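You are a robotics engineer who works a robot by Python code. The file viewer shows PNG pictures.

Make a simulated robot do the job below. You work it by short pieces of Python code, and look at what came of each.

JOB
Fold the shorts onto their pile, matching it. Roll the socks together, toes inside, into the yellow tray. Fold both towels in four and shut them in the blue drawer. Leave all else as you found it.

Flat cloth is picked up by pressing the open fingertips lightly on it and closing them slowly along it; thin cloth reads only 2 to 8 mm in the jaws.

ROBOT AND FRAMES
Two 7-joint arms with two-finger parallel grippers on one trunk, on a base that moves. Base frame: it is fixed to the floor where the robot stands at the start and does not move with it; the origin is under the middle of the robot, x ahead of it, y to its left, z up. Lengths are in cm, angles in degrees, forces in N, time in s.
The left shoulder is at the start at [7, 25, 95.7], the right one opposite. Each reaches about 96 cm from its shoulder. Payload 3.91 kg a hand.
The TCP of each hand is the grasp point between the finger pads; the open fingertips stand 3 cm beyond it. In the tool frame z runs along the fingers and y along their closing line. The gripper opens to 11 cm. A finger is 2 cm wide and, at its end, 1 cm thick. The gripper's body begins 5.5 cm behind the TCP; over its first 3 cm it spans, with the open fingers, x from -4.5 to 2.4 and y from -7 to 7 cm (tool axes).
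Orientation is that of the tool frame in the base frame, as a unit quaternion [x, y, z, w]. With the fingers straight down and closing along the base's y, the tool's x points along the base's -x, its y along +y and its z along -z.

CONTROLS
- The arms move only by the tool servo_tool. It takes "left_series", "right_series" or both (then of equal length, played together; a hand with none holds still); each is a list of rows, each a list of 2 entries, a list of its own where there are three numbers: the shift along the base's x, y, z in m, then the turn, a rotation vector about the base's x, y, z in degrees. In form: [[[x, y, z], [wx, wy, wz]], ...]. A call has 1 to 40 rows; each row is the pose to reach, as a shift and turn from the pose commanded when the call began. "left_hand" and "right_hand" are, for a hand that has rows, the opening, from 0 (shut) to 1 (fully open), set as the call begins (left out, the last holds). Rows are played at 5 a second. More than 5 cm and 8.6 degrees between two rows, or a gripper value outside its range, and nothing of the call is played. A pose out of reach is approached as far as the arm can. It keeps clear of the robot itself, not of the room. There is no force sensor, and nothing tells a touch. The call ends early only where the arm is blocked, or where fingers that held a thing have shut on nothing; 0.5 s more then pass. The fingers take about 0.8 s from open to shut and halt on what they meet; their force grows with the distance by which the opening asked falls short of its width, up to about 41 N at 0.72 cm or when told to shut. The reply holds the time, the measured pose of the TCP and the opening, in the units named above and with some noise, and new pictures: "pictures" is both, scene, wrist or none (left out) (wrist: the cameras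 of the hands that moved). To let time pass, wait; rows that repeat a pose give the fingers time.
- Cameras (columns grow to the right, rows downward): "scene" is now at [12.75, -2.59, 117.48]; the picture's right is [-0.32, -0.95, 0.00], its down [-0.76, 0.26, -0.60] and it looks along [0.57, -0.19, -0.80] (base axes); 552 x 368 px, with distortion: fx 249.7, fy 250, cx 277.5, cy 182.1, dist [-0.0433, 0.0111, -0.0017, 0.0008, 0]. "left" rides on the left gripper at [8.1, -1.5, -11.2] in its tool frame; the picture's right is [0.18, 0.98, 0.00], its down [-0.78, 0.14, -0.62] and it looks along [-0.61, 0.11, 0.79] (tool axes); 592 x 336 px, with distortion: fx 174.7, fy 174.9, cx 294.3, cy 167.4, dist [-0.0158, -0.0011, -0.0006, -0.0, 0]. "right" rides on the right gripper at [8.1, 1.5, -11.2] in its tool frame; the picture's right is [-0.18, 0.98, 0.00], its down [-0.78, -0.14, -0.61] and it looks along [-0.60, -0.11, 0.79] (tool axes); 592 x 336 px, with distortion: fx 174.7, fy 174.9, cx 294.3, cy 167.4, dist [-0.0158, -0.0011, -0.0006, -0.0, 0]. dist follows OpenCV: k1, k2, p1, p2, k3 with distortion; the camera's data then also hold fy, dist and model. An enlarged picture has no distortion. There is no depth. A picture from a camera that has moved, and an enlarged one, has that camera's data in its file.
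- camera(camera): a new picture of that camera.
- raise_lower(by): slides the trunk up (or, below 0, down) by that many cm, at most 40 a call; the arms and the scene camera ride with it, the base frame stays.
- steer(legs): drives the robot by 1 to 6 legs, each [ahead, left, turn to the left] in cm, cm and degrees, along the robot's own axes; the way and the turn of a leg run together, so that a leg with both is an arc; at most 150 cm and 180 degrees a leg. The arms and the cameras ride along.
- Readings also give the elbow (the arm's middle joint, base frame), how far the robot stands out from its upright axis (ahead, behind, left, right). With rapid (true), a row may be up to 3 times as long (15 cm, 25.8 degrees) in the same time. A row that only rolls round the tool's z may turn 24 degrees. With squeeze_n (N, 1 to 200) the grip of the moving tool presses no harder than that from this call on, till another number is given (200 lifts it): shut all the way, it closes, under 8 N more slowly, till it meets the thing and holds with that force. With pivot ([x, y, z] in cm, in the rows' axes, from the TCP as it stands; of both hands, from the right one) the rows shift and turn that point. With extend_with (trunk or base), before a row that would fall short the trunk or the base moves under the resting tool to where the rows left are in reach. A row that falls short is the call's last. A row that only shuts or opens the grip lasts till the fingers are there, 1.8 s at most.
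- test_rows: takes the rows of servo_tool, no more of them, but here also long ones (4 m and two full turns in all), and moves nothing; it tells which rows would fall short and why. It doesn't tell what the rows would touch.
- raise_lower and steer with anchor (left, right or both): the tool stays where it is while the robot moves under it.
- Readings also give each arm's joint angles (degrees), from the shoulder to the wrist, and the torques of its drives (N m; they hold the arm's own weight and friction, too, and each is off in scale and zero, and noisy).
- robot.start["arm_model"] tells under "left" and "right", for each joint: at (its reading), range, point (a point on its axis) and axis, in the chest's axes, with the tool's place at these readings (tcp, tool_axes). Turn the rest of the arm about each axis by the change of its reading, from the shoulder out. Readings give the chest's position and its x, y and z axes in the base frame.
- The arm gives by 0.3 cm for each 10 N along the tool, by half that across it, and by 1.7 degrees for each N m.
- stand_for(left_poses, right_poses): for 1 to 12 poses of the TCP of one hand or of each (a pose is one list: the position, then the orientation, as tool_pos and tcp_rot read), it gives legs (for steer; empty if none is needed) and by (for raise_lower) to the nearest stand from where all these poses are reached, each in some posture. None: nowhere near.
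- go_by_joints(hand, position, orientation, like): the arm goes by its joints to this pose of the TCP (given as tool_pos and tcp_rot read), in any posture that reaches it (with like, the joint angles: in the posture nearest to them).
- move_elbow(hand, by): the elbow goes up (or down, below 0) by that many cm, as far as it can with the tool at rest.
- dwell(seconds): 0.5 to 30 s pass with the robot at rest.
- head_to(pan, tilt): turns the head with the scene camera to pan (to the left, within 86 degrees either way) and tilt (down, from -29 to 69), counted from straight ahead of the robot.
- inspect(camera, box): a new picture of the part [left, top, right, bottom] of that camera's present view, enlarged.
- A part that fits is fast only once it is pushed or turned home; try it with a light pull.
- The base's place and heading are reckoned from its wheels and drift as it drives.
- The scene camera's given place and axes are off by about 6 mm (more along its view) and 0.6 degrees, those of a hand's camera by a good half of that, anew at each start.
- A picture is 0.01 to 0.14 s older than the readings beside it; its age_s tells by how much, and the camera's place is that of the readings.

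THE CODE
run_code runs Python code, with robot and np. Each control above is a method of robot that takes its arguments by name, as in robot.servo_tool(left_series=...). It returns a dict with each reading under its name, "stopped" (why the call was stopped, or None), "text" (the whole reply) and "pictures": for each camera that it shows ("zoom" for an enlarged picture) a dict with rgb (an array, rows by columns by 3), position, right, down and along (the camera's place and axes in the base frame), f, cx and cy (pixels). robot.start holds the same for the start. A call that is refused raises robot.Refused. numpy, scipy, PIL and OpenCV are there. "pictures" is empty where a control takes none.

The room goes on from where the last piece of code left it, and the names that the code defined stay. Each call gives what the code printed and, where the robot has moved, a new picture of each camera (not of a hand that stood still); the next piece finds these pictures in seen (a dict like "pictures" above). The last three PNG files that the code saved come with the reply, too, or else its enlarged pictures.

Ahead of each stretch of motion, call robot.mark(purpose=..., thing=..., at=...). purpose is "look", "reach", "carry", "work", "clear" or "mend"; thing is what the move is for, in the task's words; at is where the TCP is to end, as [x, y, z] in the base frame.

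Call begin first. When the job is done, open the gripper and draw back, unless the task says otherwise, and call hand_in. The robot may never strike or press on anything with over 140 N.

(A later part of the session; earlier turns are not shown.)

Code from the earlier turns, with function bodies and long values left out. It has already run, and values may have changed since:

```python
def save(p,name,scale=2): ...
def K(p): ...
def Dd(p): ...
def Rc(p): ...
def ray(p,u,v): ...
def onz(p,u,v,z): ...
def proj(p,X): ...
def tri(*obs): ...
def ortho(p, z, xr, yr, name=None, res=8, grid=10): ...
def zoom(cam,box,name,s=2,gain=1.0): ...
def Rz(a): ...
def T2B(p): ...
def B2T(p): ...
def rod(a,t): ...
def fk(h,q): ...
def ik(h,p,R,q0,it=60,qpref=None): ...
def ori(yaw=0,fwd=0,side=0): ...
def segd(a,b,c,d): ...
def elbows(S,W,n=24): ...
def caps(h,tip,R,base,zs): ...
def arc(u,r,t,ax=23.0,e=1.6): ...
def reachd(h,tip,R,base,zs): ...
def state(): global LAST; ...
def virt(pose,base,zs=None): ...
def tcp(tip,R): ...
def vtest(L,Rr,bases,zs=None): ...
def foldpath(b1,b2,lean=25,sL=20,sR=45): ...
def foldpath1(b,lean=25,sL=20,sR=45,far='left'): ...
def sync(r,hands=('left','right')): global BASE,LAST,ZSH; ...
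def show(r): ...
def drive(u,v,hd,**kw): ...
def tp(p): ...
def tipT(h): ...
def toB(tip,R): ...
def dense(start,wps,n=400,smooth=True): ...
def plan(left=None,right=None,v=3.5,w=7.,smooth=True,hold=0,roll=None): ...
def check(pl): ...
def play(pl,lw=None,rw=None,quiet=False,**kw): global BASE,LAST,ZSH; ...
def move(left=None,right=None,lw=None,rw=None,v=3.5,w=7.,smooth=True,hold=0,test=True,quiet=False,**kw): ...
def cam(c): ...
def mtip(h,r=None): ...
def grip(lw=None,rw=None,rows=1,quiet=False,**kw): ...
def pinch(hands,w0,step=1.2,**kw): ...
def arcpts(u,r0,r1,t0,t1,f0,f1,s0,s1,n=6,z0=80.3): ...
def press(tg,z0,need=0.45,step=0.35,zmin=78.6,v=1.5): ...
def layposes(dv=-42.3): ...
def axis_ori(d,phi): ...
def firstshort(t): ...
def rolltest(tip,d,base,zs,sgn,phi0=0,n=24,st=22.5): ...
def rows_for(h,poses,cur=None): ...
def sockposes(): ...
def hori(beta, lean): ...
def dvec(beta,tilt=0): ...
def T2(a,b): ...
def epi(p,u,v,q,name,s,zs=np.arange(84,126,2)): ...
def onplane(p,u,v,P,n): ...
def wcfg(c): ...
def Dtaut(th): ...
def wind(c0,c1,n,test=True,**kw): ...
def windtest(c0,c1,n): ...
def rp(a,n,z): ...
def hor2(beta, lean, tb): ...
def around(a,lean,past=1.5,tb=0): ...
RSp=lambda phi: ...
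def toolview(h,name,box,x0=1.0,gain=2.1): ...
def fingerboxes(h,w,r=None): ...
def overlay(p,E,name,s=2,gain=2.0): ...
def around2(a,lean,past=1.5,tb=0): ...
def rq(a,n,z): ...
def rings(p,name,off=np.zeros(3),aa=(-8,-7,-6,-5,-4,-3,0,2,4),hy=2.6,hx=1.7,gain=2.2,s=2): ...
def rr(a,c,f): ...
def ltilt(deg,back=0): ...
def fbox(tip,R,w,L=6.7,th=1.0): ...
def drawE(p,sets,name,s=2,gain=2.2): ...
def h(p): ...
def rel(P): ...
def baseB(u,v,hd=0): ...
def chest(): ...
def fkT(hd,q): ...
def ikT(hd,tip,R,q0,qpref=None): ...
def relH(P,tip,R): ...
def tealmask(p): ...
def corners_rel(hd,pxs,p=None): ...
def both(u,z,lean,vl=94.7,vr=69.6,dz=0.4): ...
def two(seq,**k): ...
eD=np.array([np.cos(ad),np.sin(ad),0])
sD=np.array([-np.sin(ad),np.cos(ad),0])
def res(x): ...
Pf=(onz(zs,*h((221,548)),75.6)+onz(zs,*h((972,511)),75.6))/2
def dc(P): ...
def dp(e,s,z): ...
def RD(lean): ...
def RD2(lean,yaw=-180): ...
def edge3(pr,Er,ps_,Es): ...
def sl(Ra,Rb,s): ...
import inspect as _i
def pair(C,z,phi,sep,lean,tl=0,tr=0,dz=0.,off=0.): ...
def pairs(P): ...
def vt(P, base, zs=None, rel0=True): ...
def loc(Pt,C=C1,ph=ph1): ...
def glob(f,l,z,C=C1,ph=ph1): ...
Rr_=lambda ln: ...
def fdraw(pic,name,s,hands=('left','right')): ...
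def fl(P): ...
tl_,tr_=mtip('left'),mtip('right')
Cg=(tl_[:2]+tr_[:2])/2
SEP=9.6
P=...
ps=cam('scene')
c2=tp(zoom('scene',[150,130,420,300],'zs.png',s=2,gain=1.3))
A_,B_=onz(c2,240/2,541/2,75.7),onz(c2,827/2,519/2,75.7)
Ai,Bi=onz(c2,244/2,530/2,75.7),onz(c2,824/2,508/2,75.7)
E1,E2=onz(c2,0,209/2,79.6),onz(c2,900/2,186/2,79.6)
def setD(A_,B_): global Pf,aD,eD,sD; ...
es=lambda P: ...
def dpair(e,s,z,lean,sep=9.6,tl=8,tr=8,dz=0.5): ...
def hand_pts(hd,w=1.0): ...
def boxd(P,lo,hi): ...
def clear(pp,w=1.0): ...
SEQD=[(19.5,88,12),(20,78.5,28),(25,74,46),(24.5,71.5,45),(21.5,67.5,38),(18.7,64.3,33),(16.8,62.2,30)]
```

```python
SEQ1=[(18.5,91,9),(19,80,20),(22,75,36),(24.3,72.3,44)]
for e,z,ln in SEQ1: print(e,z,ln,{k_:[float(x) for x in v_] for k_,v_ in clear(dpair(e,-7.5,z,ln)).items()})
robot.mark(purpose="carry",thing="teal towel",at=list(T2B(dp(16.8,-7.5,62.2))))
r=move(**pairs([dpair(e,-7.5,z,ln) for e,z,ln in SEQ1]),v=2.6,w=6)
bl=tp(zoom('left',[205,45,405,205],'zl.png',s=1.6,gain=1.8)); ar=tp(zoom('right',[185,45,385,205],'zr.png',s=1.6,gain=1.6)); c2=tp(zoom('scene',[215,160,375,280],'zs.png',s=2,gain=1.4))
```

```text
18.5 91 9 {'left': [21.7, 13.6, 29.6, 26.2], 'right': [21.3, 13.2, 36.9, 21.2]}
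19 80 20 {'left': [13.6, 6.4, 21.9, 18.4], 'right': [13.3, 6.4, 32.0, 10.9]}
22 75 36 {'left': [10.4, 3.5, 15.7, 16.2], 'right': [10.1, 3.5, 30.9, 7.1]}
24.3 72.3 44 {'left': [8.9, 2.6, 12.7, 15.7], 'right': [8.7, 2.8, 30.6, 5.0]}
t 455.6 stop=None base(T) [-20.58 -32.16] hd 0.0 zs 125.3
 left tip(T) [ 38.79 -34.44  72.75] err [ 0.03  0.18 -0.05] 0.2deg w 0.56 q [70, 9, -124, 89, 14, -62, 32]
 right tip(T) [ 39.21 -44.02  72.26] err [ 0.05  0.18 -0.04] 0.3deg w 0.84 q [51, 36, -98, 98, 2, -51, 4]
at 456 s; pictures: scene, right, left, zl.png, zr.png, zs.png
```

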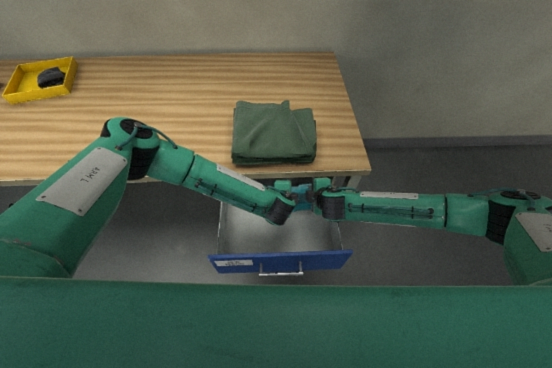

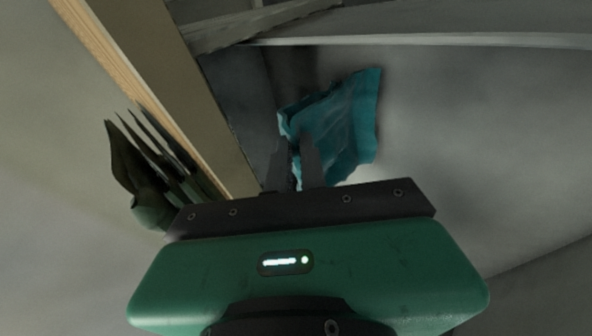

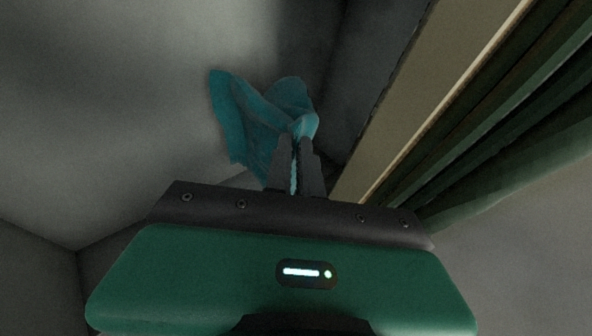

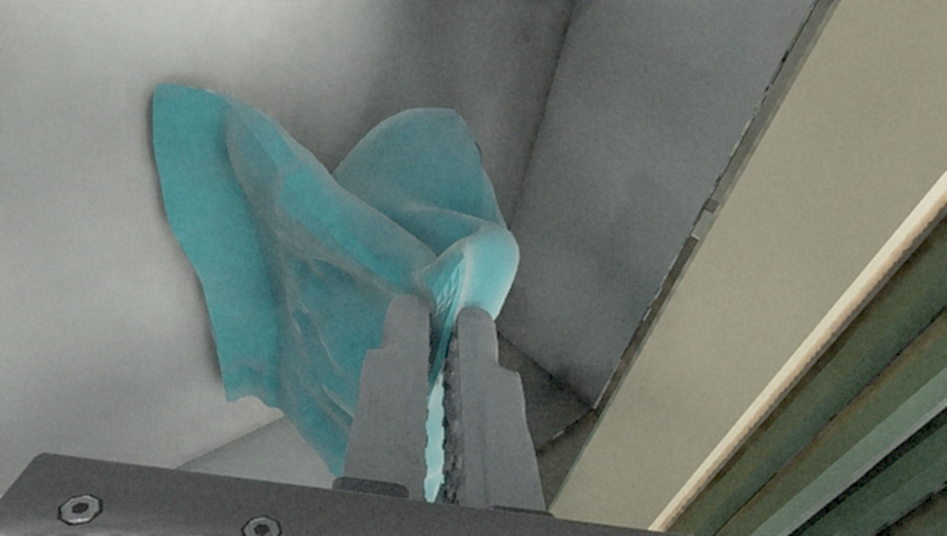

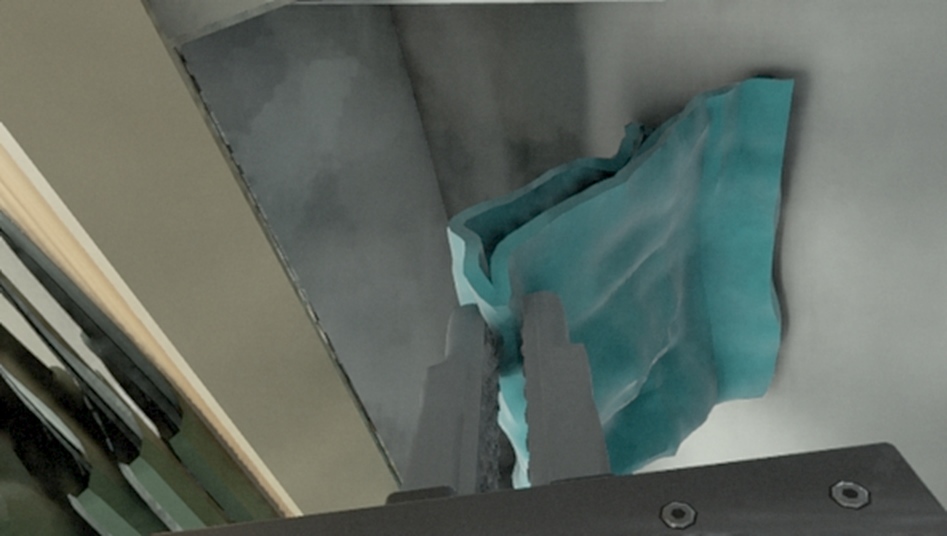

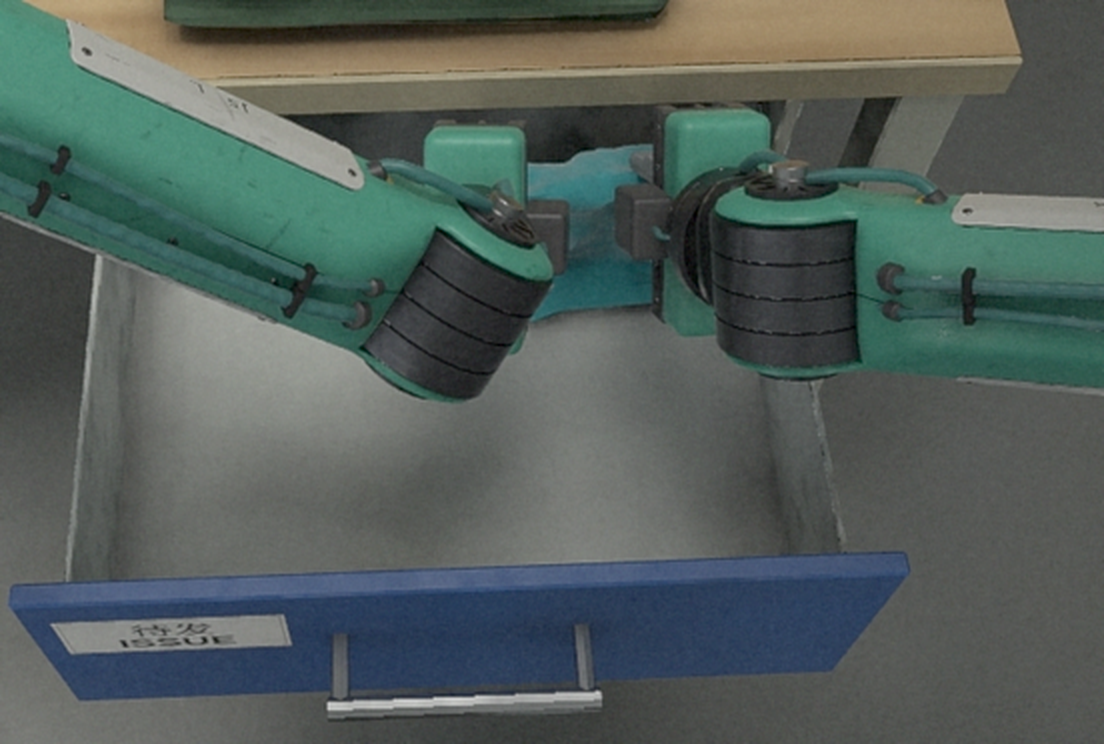

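```python
k=1/1.6
def T3(*a):
    o=tri(*a); return o[0] if isinstance(o,tuple) else o
print('left corner',es(T3((bl,157*k,84*k),(ar,770*k,393*k))),'right corner',es(T3((bl,226*k,400*k),(ar,793*k,79*k))))
for z in (59.5,60.5):
    print(z,'L',[es(onz(bl,x*k,y*k,z+0.8)) for x,y in [(157,84),(226,400),(228,110),(455,110),(575,0),(520,200)]])
    print(z,'R',[es(onz(ar,x*k,y*k,z)) for x,y in [(793,79),(770,393),(705,130),(630,127),(390,5),(445,210)]])
print(es(mtip('left')),es(mtip('right')))
```

```text
left corner [21.83 -0.46 59.7 ] right corner [ 22.53 -14.89  60.98]
59.5 L [array([22.5, -0.3, 60.3]), array([ 23.55, -15.91,  60.3 ]), array([24.92, -1.36, 60.3 ]), array([36.94, -2.58, 60.3 ]), array([44.29,  2.04, 60.3 ]), array([44.68, -8.94, 60.3 ])]
59.5 R [array([ 22.39, -14.46,  59.5 ]), array([21.02, -0.6 , 59.5 ]), array([ 25.36, -12.47,  59.5 ]), array([ 28.73, -12.18,  59.5 ]), array([ 42.8 , -16.42,  59.5 ]), array([42.78, -5.36, 59.5 ])]
60.5 L [array([22.1 ,  0.07, 61.3 ]), array([ 23.1 , -14.78,  61.3 ]), array([24.41, -0.93, 61.3 ]), array([35.85, -2.09, 61.3 ]), array([42.84,  2.3 , 61.3 ]), array([43.22, -8.15, 61.3 ])]
60.5 R [array([ 22.01, -14.83,  60.5 ]), array([20.7 , -1.63, 60.5 ]), array([ 24.83, -12.93,  60.5 ]), array([ 28.04, -12.65,  60.5 ]), array([ 41.44, -16.7 ,  60.5 ]), array([41.42, -6.16, 60.5 ])]
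[24.33 -2.53 72.75] [ 24.35 -12.11  72.26]
at 456 s; pictures: none, as the robot has not moved
```

```python
cl=lambda e,s,z,ln,w=1.:{k_:[float(x) for x in v_] for k_,v_ in clear(dpair(e,s,z,ln),w).items()}
for e,z,ln in [(22.8,75.6,46),(23.6,75.3,49),(22,73.8,44),(18,69,33),(14.6,64.6,23),(12.8,62.4,19)]: print(e,z,ln,cl(e,-7.5,z,ln))
robot.mark(purpose="mend",thing="teal towel",at=list(T2B(dp(23.4,-7.5,75.5))))
r=move(**pairs([dpair(22.8,-7.5,75.6,46),dpair(23.4,-7.5,75.5,49)]),v=1.5,w=5)
bl=tp(zoom('left',[185,45,385,205],'zl.png',s=1.6,gain=1.8)); ar=tp(zoom('right',[205,45,405,205],'zr.png',s=1.6,gain=1.6))
```

```text
22.8 75.6 46 {'left': [9.0, 2.9, 14.8, 16.3], 'right': [8.6, 2.9, 30.9, 7.3]}
23.6 75.3 49 {'left': [8.7, 2.1, 14.1, 16.2], 'right': [8.4, 2.1, 30.9, 6.7]}
22 73.8 44 {'left': [7.7, 3.7, 13.7, 15.9], 'right': [7.4, 3.8, 30.7, 6.2]}
18 69 33 {'left': [4.4, 8.2, 11.9, 15.6], 'right': [4.1, 8.2, 30.4, 4.0]}
14.6 64.6 23 {'left': [1.9, 10.0, 10.6, 15.3], 'right': [1.8, 10.1, 30.2, 3.2]}
12.8 62.4 19 {'left': [0.8, 11.6, 10.1, 15.3], 'right': [0.8, 11.8, 29.7, 2.1]}
t 456.9 stop=None base(T) [-20.58 -32.16] hd 0.0 zs 125.3
 left tip(T) [ 37.95 -34.52  75.99] err [ 0.08  0.15 -0.02] 0.3deg w 0.56 q [72, 10, -125, 94, 10, -69, 34]
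 right tip(T) [ 38.27 -44.03  75.52] err [-0.01  0.22  0.02] 0.2deg w 0.80 q [51, 38, -98, 104, -5, -56, 6]
at 457 s; pictures: scene, right, left, zl.png, zr.png
```

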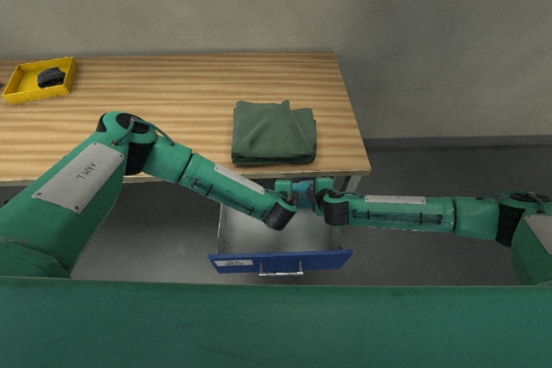

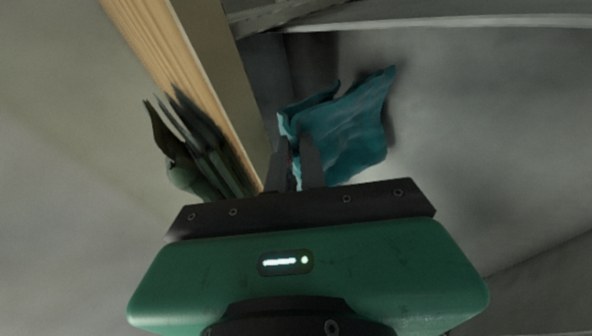

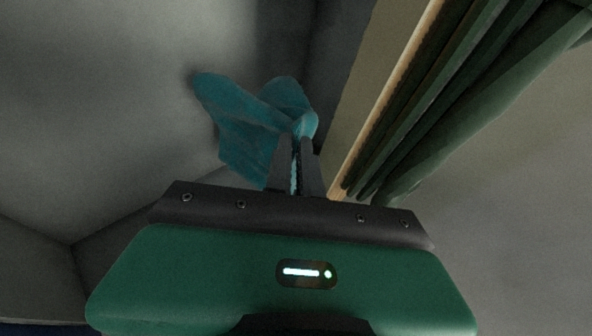

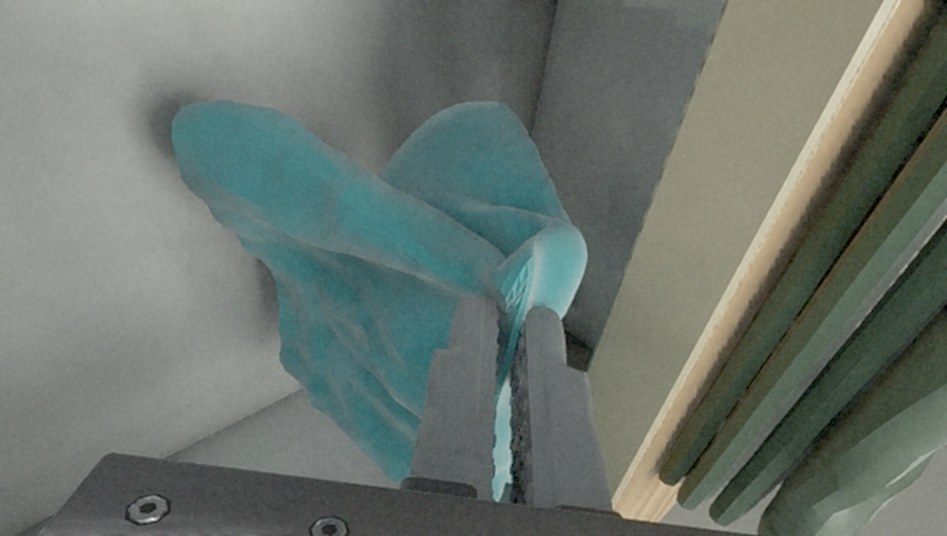

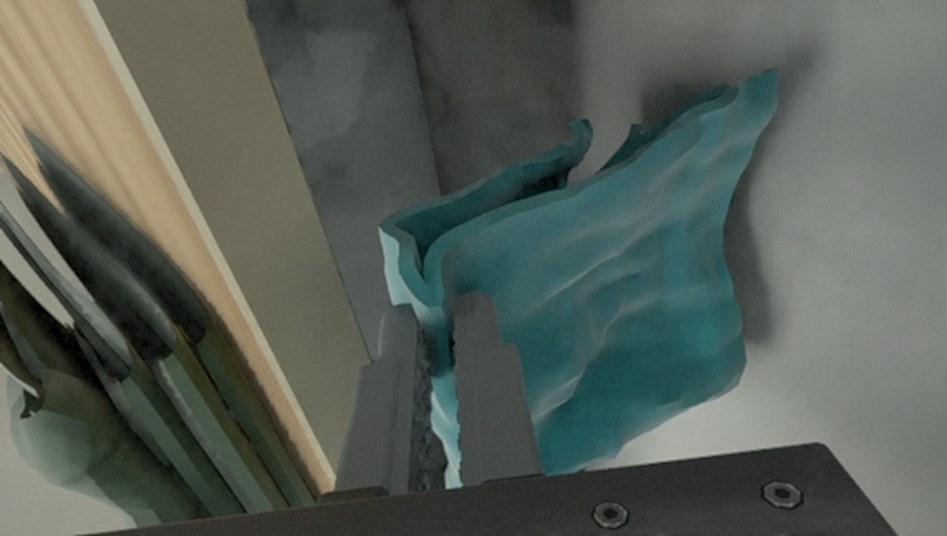

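```python
S2=[(24.9,75.1,57),(23.8,73.9,53),(21.5,72.0,45),(18.5,69.6,36)]
for e,z,ln in S2: print(e,z,ln,cl(e,-7.5,z,ln))
robot.mark(purpose="carry",thing="teal towel",at=list(T2B(dp(12,-7.5,62.5))))
r=move(**pairs([dpair(e,-7.5,z,ln) for e,z,ln in S2]),v=1.2,w=4,smooth=0.2)
bl=tp(zoom('left',[205,45,405,205],'zl.png',s=1.6,gain=1.8)); ar=tp(zoom('right',[185,45,385,205],'zr.png',s=1.6,gain=1.6))
```

```text
24.9 75.1 57 {'left': [7.9, 1.0, 12.9, 16.1], 'right': [7.4, 1.0, 30.7, 5.4]}
23.8 73.9 53 {'left': [7.4, 2.0, 12.7, 15.9], 'right': [7.2, 2.2, 30.6, 5.0]}
21.5 72.0 45 {'left': [6.0, 4.9, 12.4, 15.7], 'right': [5.8, 5.1, 30.5, 4.7]}
18.5 69.6 36 {'left': [4.4, 8.3, 12.0, 15.6], 'right': [4.1, 8.3, 30.4, 4.1]}
t 459.7 stop=None base(T) [-20.58 -32.16] hd 0.0 zs 125.3
 left tip(T) [ 33.03 -34.75  70.09] err [ 0.05  0.1  -0.01] 0.3deg w 0.52 q [68, 9, -125, 92, 19, -62, 31]
 right tip(T) [ 33.38 -44.24  69.65] err [-0.    0.21  0.05] 0.2deg w 0.80 q [50, 37, -100, 102, 8, -54, 3]
at 460 s; pictures: scene, right, left, zl.png, zr.png
```

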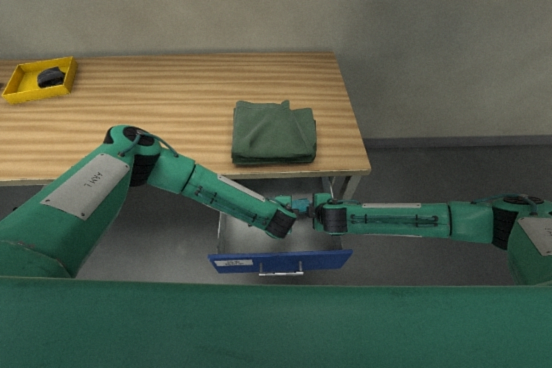

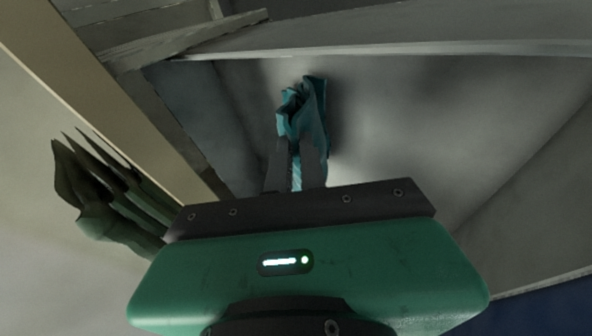

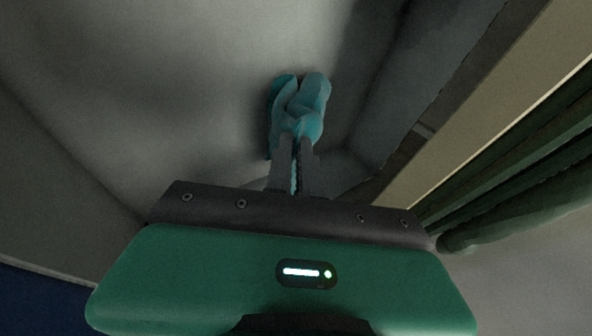

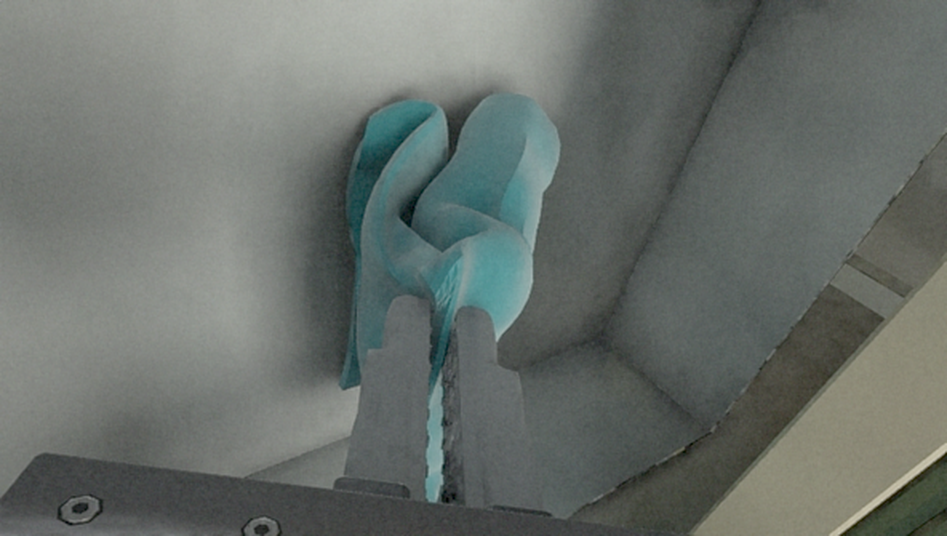

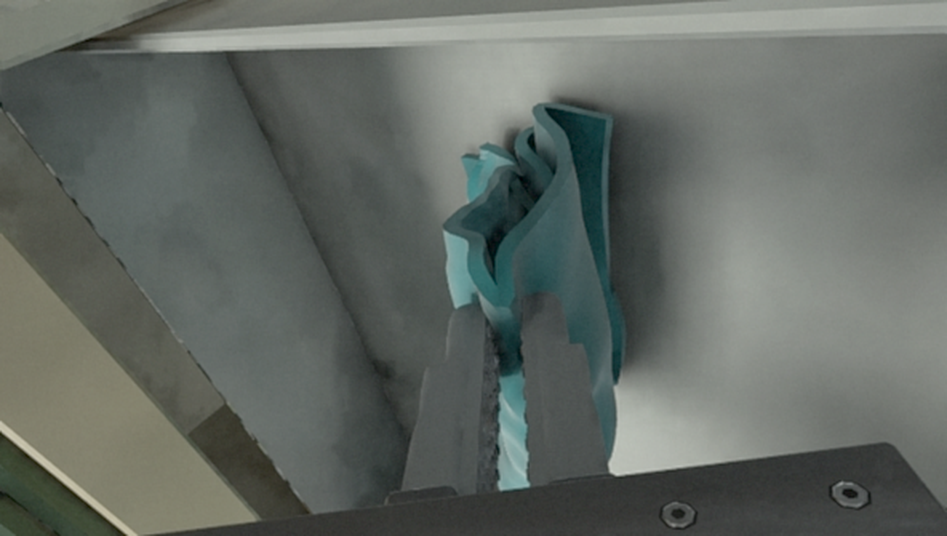

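```python
print('left corner',es(T3((bl,372*k,118*k),(ar,618*k,380*k))),'right corner',es(T3((bl,342*k,388*k),(ar,610*k,117*k))))
for z in (60.2,):
    print(z,'L',[es(onz(bl,x*k,y*k,z+0.8)) for x,y in [(372,118),(342,388),(430,103),(510,95),(560,140)]])
    print(z,'R',[es(onz(ar,x*k,y*k,z+dz)) for x,y,dz in [(610,117,0),(618,380,0),(536,107,0.7),(518,135,0.7),(485,146,0.5),(463,157,0.8)]])
```

```text
left corner [21.12 -0.79 60.17] right corner [ 20.51 -14.19  60.67]
60.2 L [array([21.53, -0.58, 61.  ]), array([ 21.17, -14.19,  61.  ]), array([24.02, -0.18, 61.  ]), array([28.03, -0.05, 61.  ]), array([31.92, -2.18, 61.  ])]
60.2 R [array([ 19.92, -14.16,  60.2 ]), array([20.2 , -1.31, 60.2 ]), array([ 22.47, -14.65,  60.9 ]), array([ 23.47, -13.6 ,  60.9 ]), array([ 25.37, -12.95,  60.7 ]), array([ 26.42, -12.54,  61.  ])]
at 460 s; pictures: none, as the robot has not moved
```

```python
def repose(p,old,new,dcx=0):
    (t0,R0_),(t1,R1_)=old,new; D=R1_*R0_.inv(); q=dict(p)
    q['position']=t1+D.apply(p['position']-t0)
    for k_ in ('right','down','along'): q[k_]=D.apply(p[k_])
    return q
now=dpair(18.5,-7.5,69.6,36); then=dpair(23.4,-7.5,75.5,49)
b0=repose(tp(robot.inspect(camera='left',box=[185,45,385,205])['pictures']['zoom']),now[0],then[0]); a0=repose(tp(robot.inspect(camera='right',box=[205,45,405,205])['pictures']['zoom']),now[1],then[1])
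for n,pl_,pr_ in (('corner',(283,362),(778,70)),('mid',(265,262),(722,225)),('tube',(175,125),(745,370))): print(n,es(T3((b0,pl_[0]*k,pl_[1]*k),(a0,pr_[0]*k,pr_[1]*k))))
def ons(p,x,y,s):
    o=p['position']; d=onz(p,x,y,o[2]-10)-o; t=(s-(o-Pf)@sD)/(d@sD); return o+t*d
save(np.zeros((4,4,3),np.uint8),'x.png',1)
for px in [(490,215),(600,180),(690,110),(740,85),(778,70)]: print([es(ons(a0,px[0]*k,px[1]*k,s)) for s in (-14.2,)])
for px in [(470,255),(380,215),(300,170),(230,140),(180,125)]: print('tube',[es(ons(b0,px[0]*k,px[1]*k,s)) for s in (-0.8,)])
```

```text
corner [ 22.84 -14.23  61.81]
mid [23.32 -8.43 61.52]
tube [20.78 -1.98 61.76]
[array([ 23.73, -14.2 ,  72.56])]
[array([ 22.28, -14.2 ,  69.59])]
[array([ 22.6 , -14.2 ,  64.59])]
[array([ 22.21, -14.2 ,  62.33])]
[array([ 21.73, -14.2 ,  60.84])]
tube [array([23.15, -0.8 , 74.63])]
tube [array([22.41, -0.8 , 71.84])]
tube [array([22.04, -0.8 , 68.68])]
tube [array([21.33, -0.8 , 66.16])]
tube [array([20.59, -0.8 , 64.69])]
at 460 s; pictures: none, as the robot has not moved
```

```python
SX1=[(17,80,20),(12,91,5),(2,93,0),(-7.5,91,0),(-8,81.5,-6)]
SX2=[(0,79.7,-15),(5.5,77.7,-20),(8,72.5,-20)]
SX3=[(9.5,67,-18),(12.5,63.6,-14),(16.3,62.6,-9)]
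for e,z,ln in SX1+SX2+SX3: print(e,z,ln,cl(e,-7.5,z,ln))
pl=plan(**pairs([dpair(e,-7.5,z,ln) for e,z,ln in SX1+SX2+SX3]),v=3,w=7); print(len(pl['left']),check(pl))
```

```text
17 80 20 {'left': [12.4, 8.4, 21.9, 18.4], 'right': [12.0, 8.4, 32.0, 10.9]}
12 91 5 {'left': [17.7, 17.7, 29.7, 26.3], 'right': [17.3, 17.4, 37.0, 21.3]}
2 93 0 {'left': [17.5, 27.0, 31.2, 28.1], 'right': [17.0, 26.7, 38.2, 23.3]}
-7.5 91 0 {'left': [16.6, 34.6, 30.3, 27.1], 'right': [16.1, 34.3, 37.5, 22.2]}
-8 81.5 -6 {'left': [8.7, 29.7, 24.8, 20.5], 'right': [8.4, 29.5, 33.2, 14.1]}
0 79.7 -15 {'left': [3.8, 20.1, 22.8, 18.3], 'right': [3.3, 20.0, 31.9, 10.7]}
5.5 77.7 -20 {'left': [3.6, 13.6, 20.7, 17.3], 'right': [3.3, 13.4, 31.4, 9.0]}
8 72.5 -20 {'left': [4.9, 9.5, 16.4, 15.8], 'right': [4.9, 9.3, 30.7, 6.2]}
9.5 67 -18 {'left': [4.9, 7.1, 12.5, 15.6], 'right': [4.8, 7.1, 30.5, 4.2]}
12.5 63.6 -14 {'left': [7.1, 5.0, 10.9, 15.3], 'right': [7.1, 5.0, 30.1, 3.3]}
16.3 62.6 -9 {'left': [10.1, 2.4, 10.6, 15.3], 'right': [10.1, 2.4, 29.9, 3.2]}
29 right hand would fall short: row 14 (row 14: joint 4 at its end (1 is at the shoulder); short by 0.5 cm and 0.0 degrees; another posture of the arm reaches the last pose; with extend_with the robot looks for a place from which the rows are in reach)
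at 460 s; pictures: scene
```

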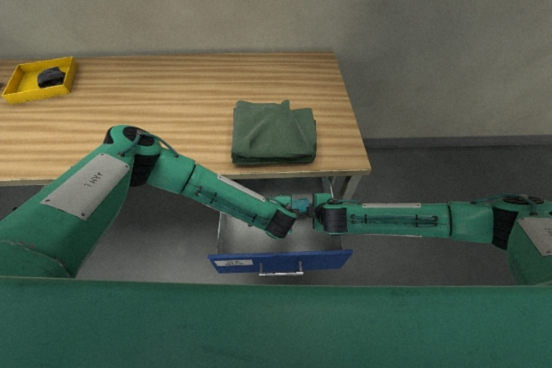

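```python
SX1=[(17,80,18),(12,90.5,0),(2,92,-13),(-6.5,90,-18),(-7.5,81.5,-18)]
SX2=[(0,79.7,-20),(5.5,77.7,-20),(8,72.5,-20)]
pl=plan(**pairs([dpair(e,-7.5,z,ln) for e,z,ln in SX1+SX2+SX3]),v=3,w=7); print(len(pl['left']),check(pl))
```

```text
28 every row is in reach
at 460 s; pictures: scene
```

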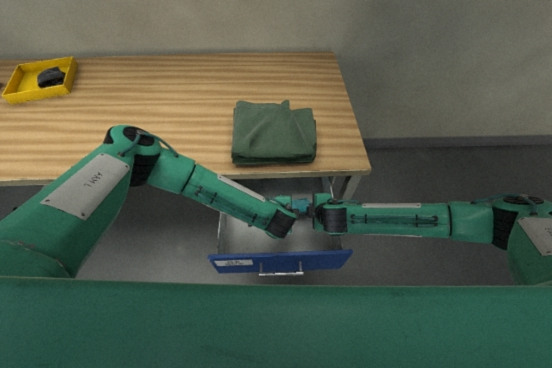

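```python
robot.mark(purpose="mend",thing="teal towel",at=list(T2B(dp(-6.5,-7.5,88))))
r=move(**pairs([dpair(e,-7.5,z,ln) for e,z,ln in [(17,80,18),(12,91,0),(2,92.5,-13),(-6.5,91,-18),(-7,87,-18)]]),v=3,w=7)
bl=tp(zoom('left',[195,45,395,205],'zl.png',s=1.6,gain=1.6)); ar=tp(zoom('right',[195,45,395,205],'zr.png',s=1.6,gain=1.4))
```

```text
t 463.5 stop=None base(T) [-20.58 -32.16] hd 0.0 zs 125.3
 left tip(T) [  7.58 -35.86  87.52] err [0.06 0.05 0.02] 0.5deg w 0.52 q [82, 15, -112, 122, 84, -61, 20]
 right tip(T) [  7.93 -45.34  86.97] err [ 0.05  0.18 -0.04] 0.3deg w 0.76 q [67, 46, -99, 133, 79, -76, -4]
at 464 s; pictures: scene, right, left, zl.png, zr.png
```

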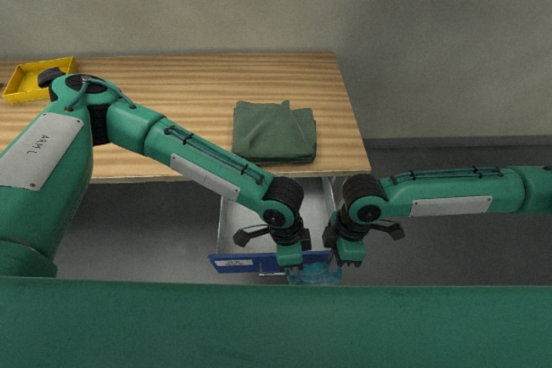

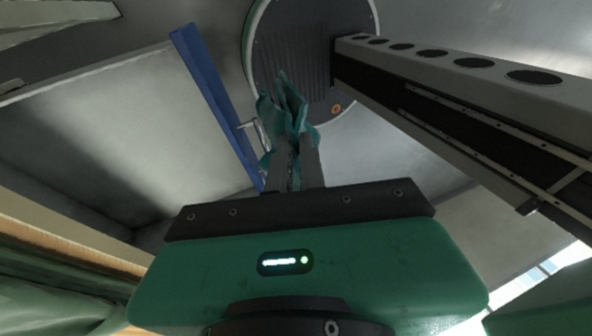

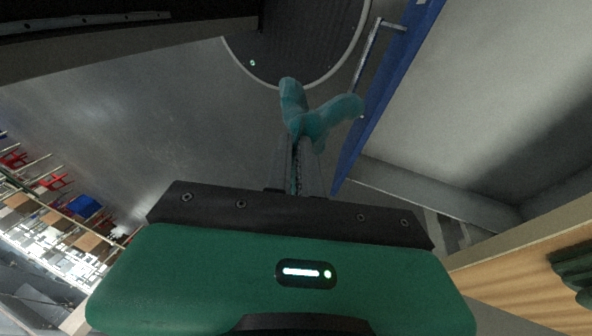

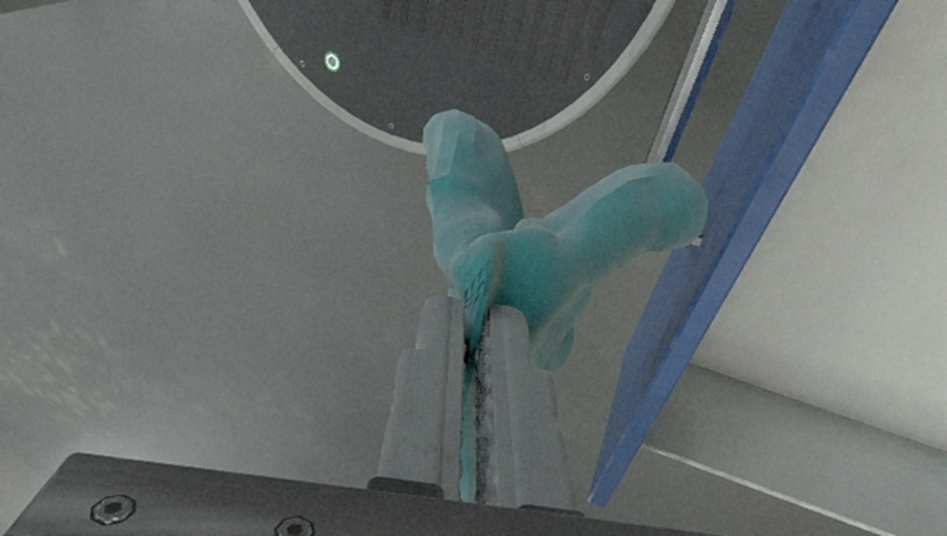

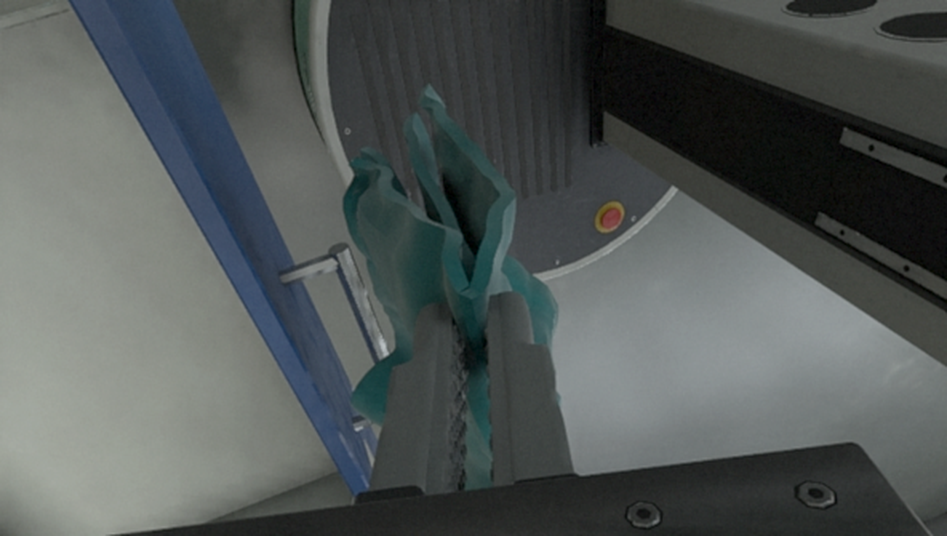

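```python
robot.mark(purpose="carry",thing="teal towel",at=list(T2B(dp(16.3,-7.5,62.6))))
r=move(**pairs([dpair(e,-7.5,z,ln) for e,z,ln in [(-8.6,84.5,-18),(-7.5,81.3,-18),(0,79.9,-20),(5.5,77.9,-21),(7.8,73.5,-21)]]),v=1.8,w=6)
bl=tp(zoom('left',[165,25,385,205],'zl.png',s=1.6,gain=1.6)); ar=tp(zoom('right',[205,25,425,205],'zr.png',s=1.6,gain=1.4)); c2=tp(zoom('scene',[235,200,375,300],'zs.png',s=2,gain=1.4))
```

```text
t 467.3 stop=None base(T) [-20.58 -32.16] hd 0.0 zs 125.3
 left tip(T) [ 22.35 -35.2   74.05] err [0.06 0.12 0.05] 0.4deg w 0.52 q [71, 14, -112, 87, 96, -59, -16]
 right tip(T) [ 22.71 -44.7   73.54] err [0.03 0.2  0.04] 0.3deg w 0.76 q [62, 35, -100, 95, 86, -71, -32]
at 468 s; pictures: scene, right, left, zl.png, zr.png, zs.png
```

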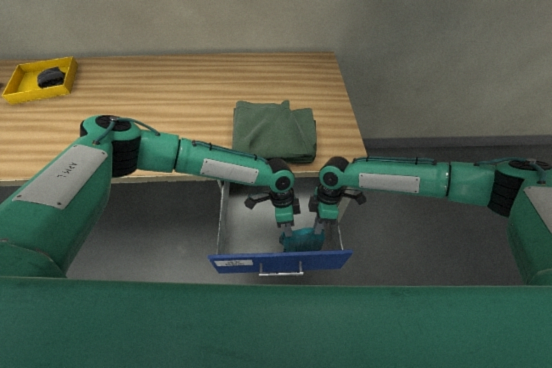

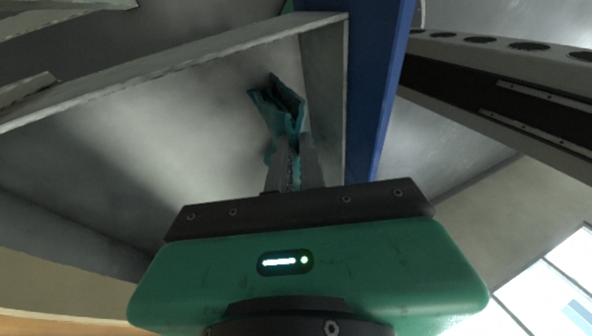

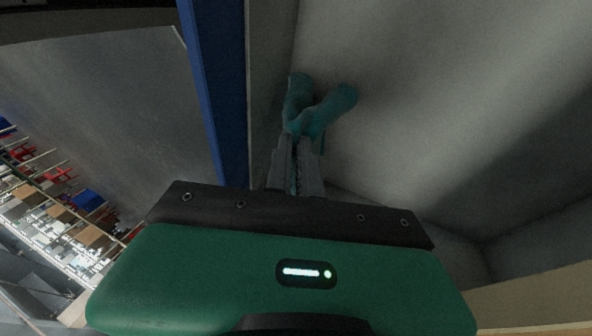

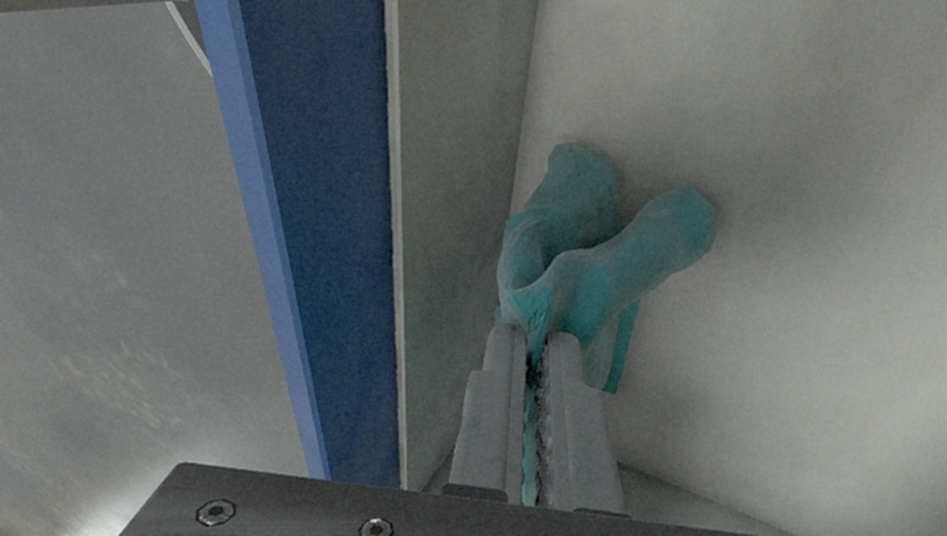

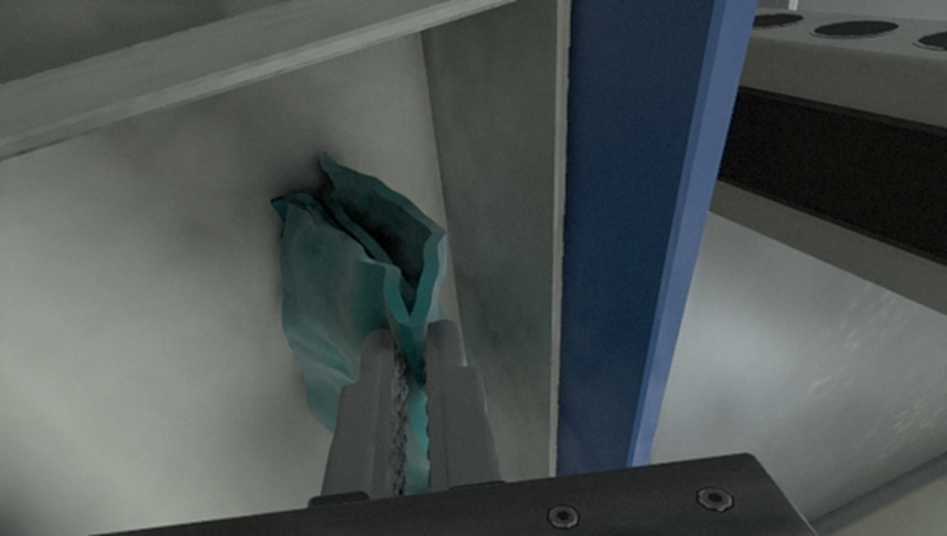

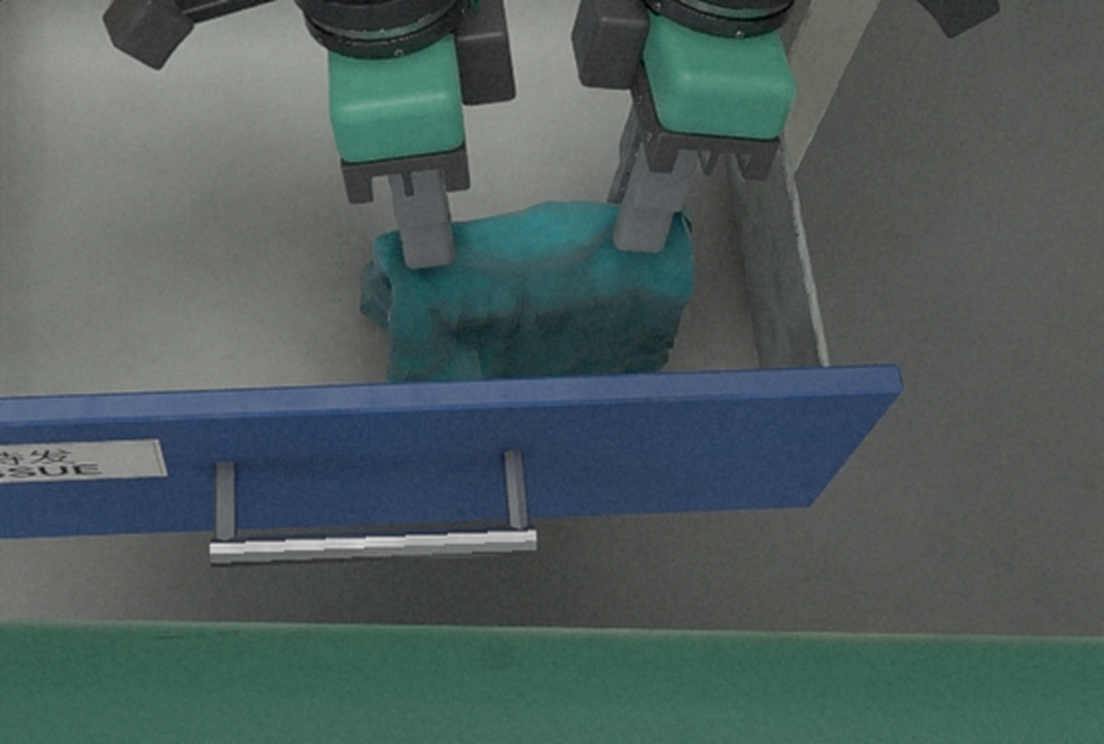

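```python
b1=tp(zoom('left',[275,60,375,160],'zl.png',s=2,gain=2.0)); a1=tp(zoom('right',[225,60,325,175],'zr.png',s=2,gain=2.0))
k=1/1.6
print('R corners',[es(onz(ar,x*k,y*k,60.6)) for x,y in [(272,201),(322,155),(290,350),(310,410)]])
print('L',[es(onz(bl,x*k,y*k,61.4)) for x,y in [(615,392),(638,305),(712,220),(690,188),(560,146),(615,170)]])
```

```text
R corners [array([  9.36, -13.39,  60.6 ]), array([  6.47, -14.58,  60.6 ]), array([11.35, -5.42, 60.6 ]), array([11.71, -0.71, 60.6 ])]
L [array([ 10.41, -13.01,  61.4 ]), array([ 9.78, -6.81, 61.4 ]), array([11.55, -1.4 , 61.4 ]), array([10.07, -0.41, 61.4 ]), array([ 3.66, -0.5 , 61.4 ]), array([ 6.52, -0.72, 61.4 ])]
at 470 s; pictures: zl.png, zr.png
```

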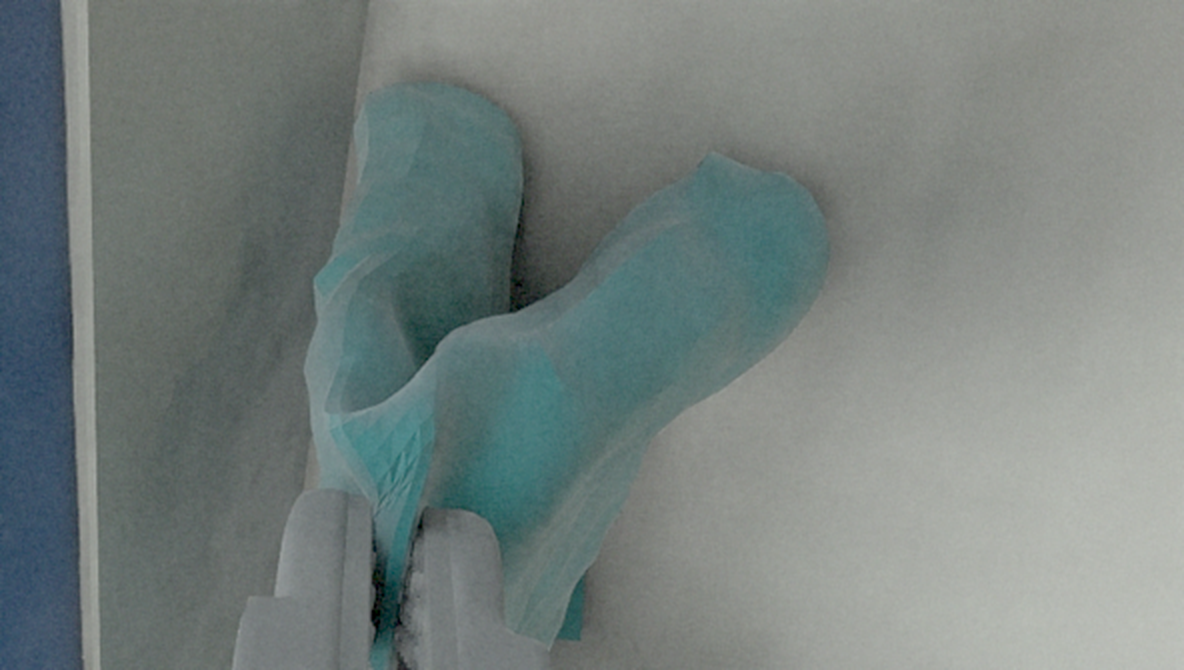

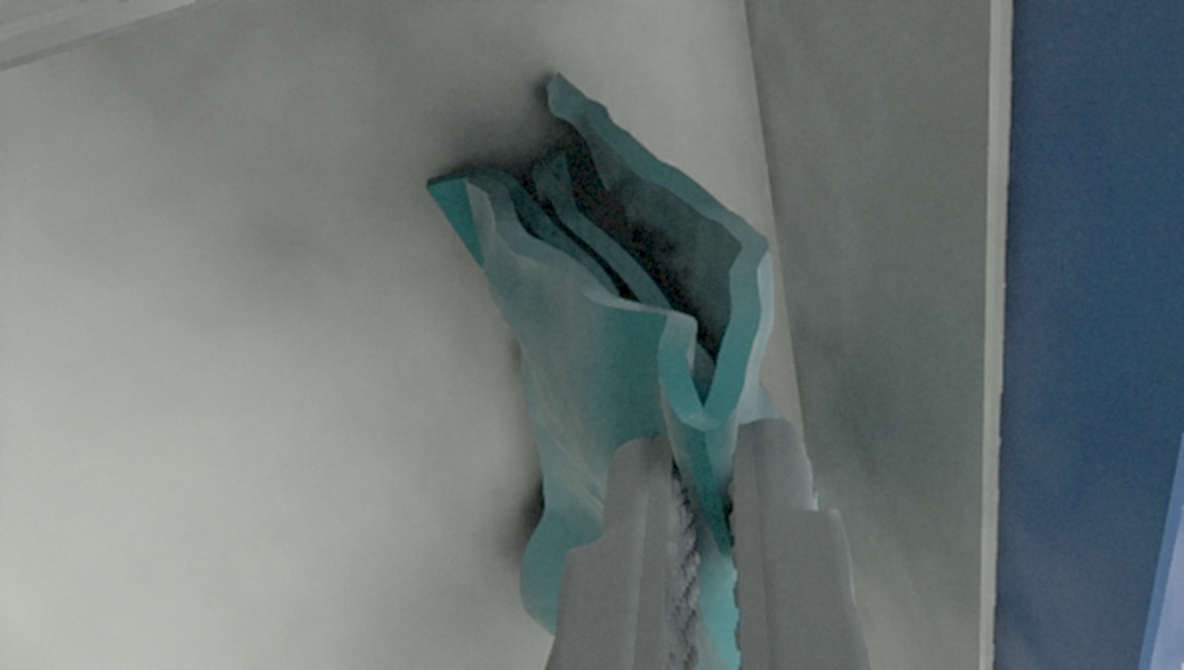

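```python
S4=[(5.8,72,-23),(4.8,69.5,-24),(4.6,67,-25)]
for e,z,ln in S4+[(4.8,63,-24)]: print(e,z,ln,cl(e,-7.5,z,ln))
robot.mark(purpose="carry",thing="teal towel",at=list(T2B(dp(4.8,-7.5,63))))
r=move(**pairs([dpair(e,-7.5,z,ln) for e,z,ln in S4]),v=1.1,w=4)
bl=tp(zoom('left',[235,45,435,205],'zl.png',s=1.8,gain=1.9)); ar=tp(zoom('right',[165,45,365,205],'zr.png',s=1.8,gain=1.9)); c2=tp(zoom('scene',[235,200,375,300],'zs.png',s=2,gain=1.5))
```

```text
5.8 72 -23 {'left': [2.8, 10.6, 15.8, 15.7], 'right': [2.8, 10.4, 30.6, 6.1]}
4.8 69.5 -24 {'left': [1.8, 10.7, 13.9, 15.6], 'right': [1.8, 10.7, 30.6, 5.3]}
4.6 67 -25 {'left': [1.6, 10.3, 12.2, 15.5], 'right': [1.4, 10.1, 30.4, 3.7]}
4.8 63 -24 {'left': [1.1, 8.9, 10.4, 15.3], 'right': [1.1, 8.7, 29.8, 3.0]}
t 472.4 stop=None base(T) [-20.58 -32.16] hd 0.0 zs 125.4
 left tip(T) [ 19.14 -35.35  67.55] err [0.03 0.09 0.06] 0.3deg w 0.52 q [64, 11, -114, 80, 96, -57, -20]
 right tip(T) [ 19.49 -44.79  66.99] err [-0.    0.25 -0.  ] 0.3deg w 0.76 q [55, 32, -101, 89, 85, -68, -35]
at 472 s; pictures: scene, right, left, zl.png, zr.png, zs.png
```

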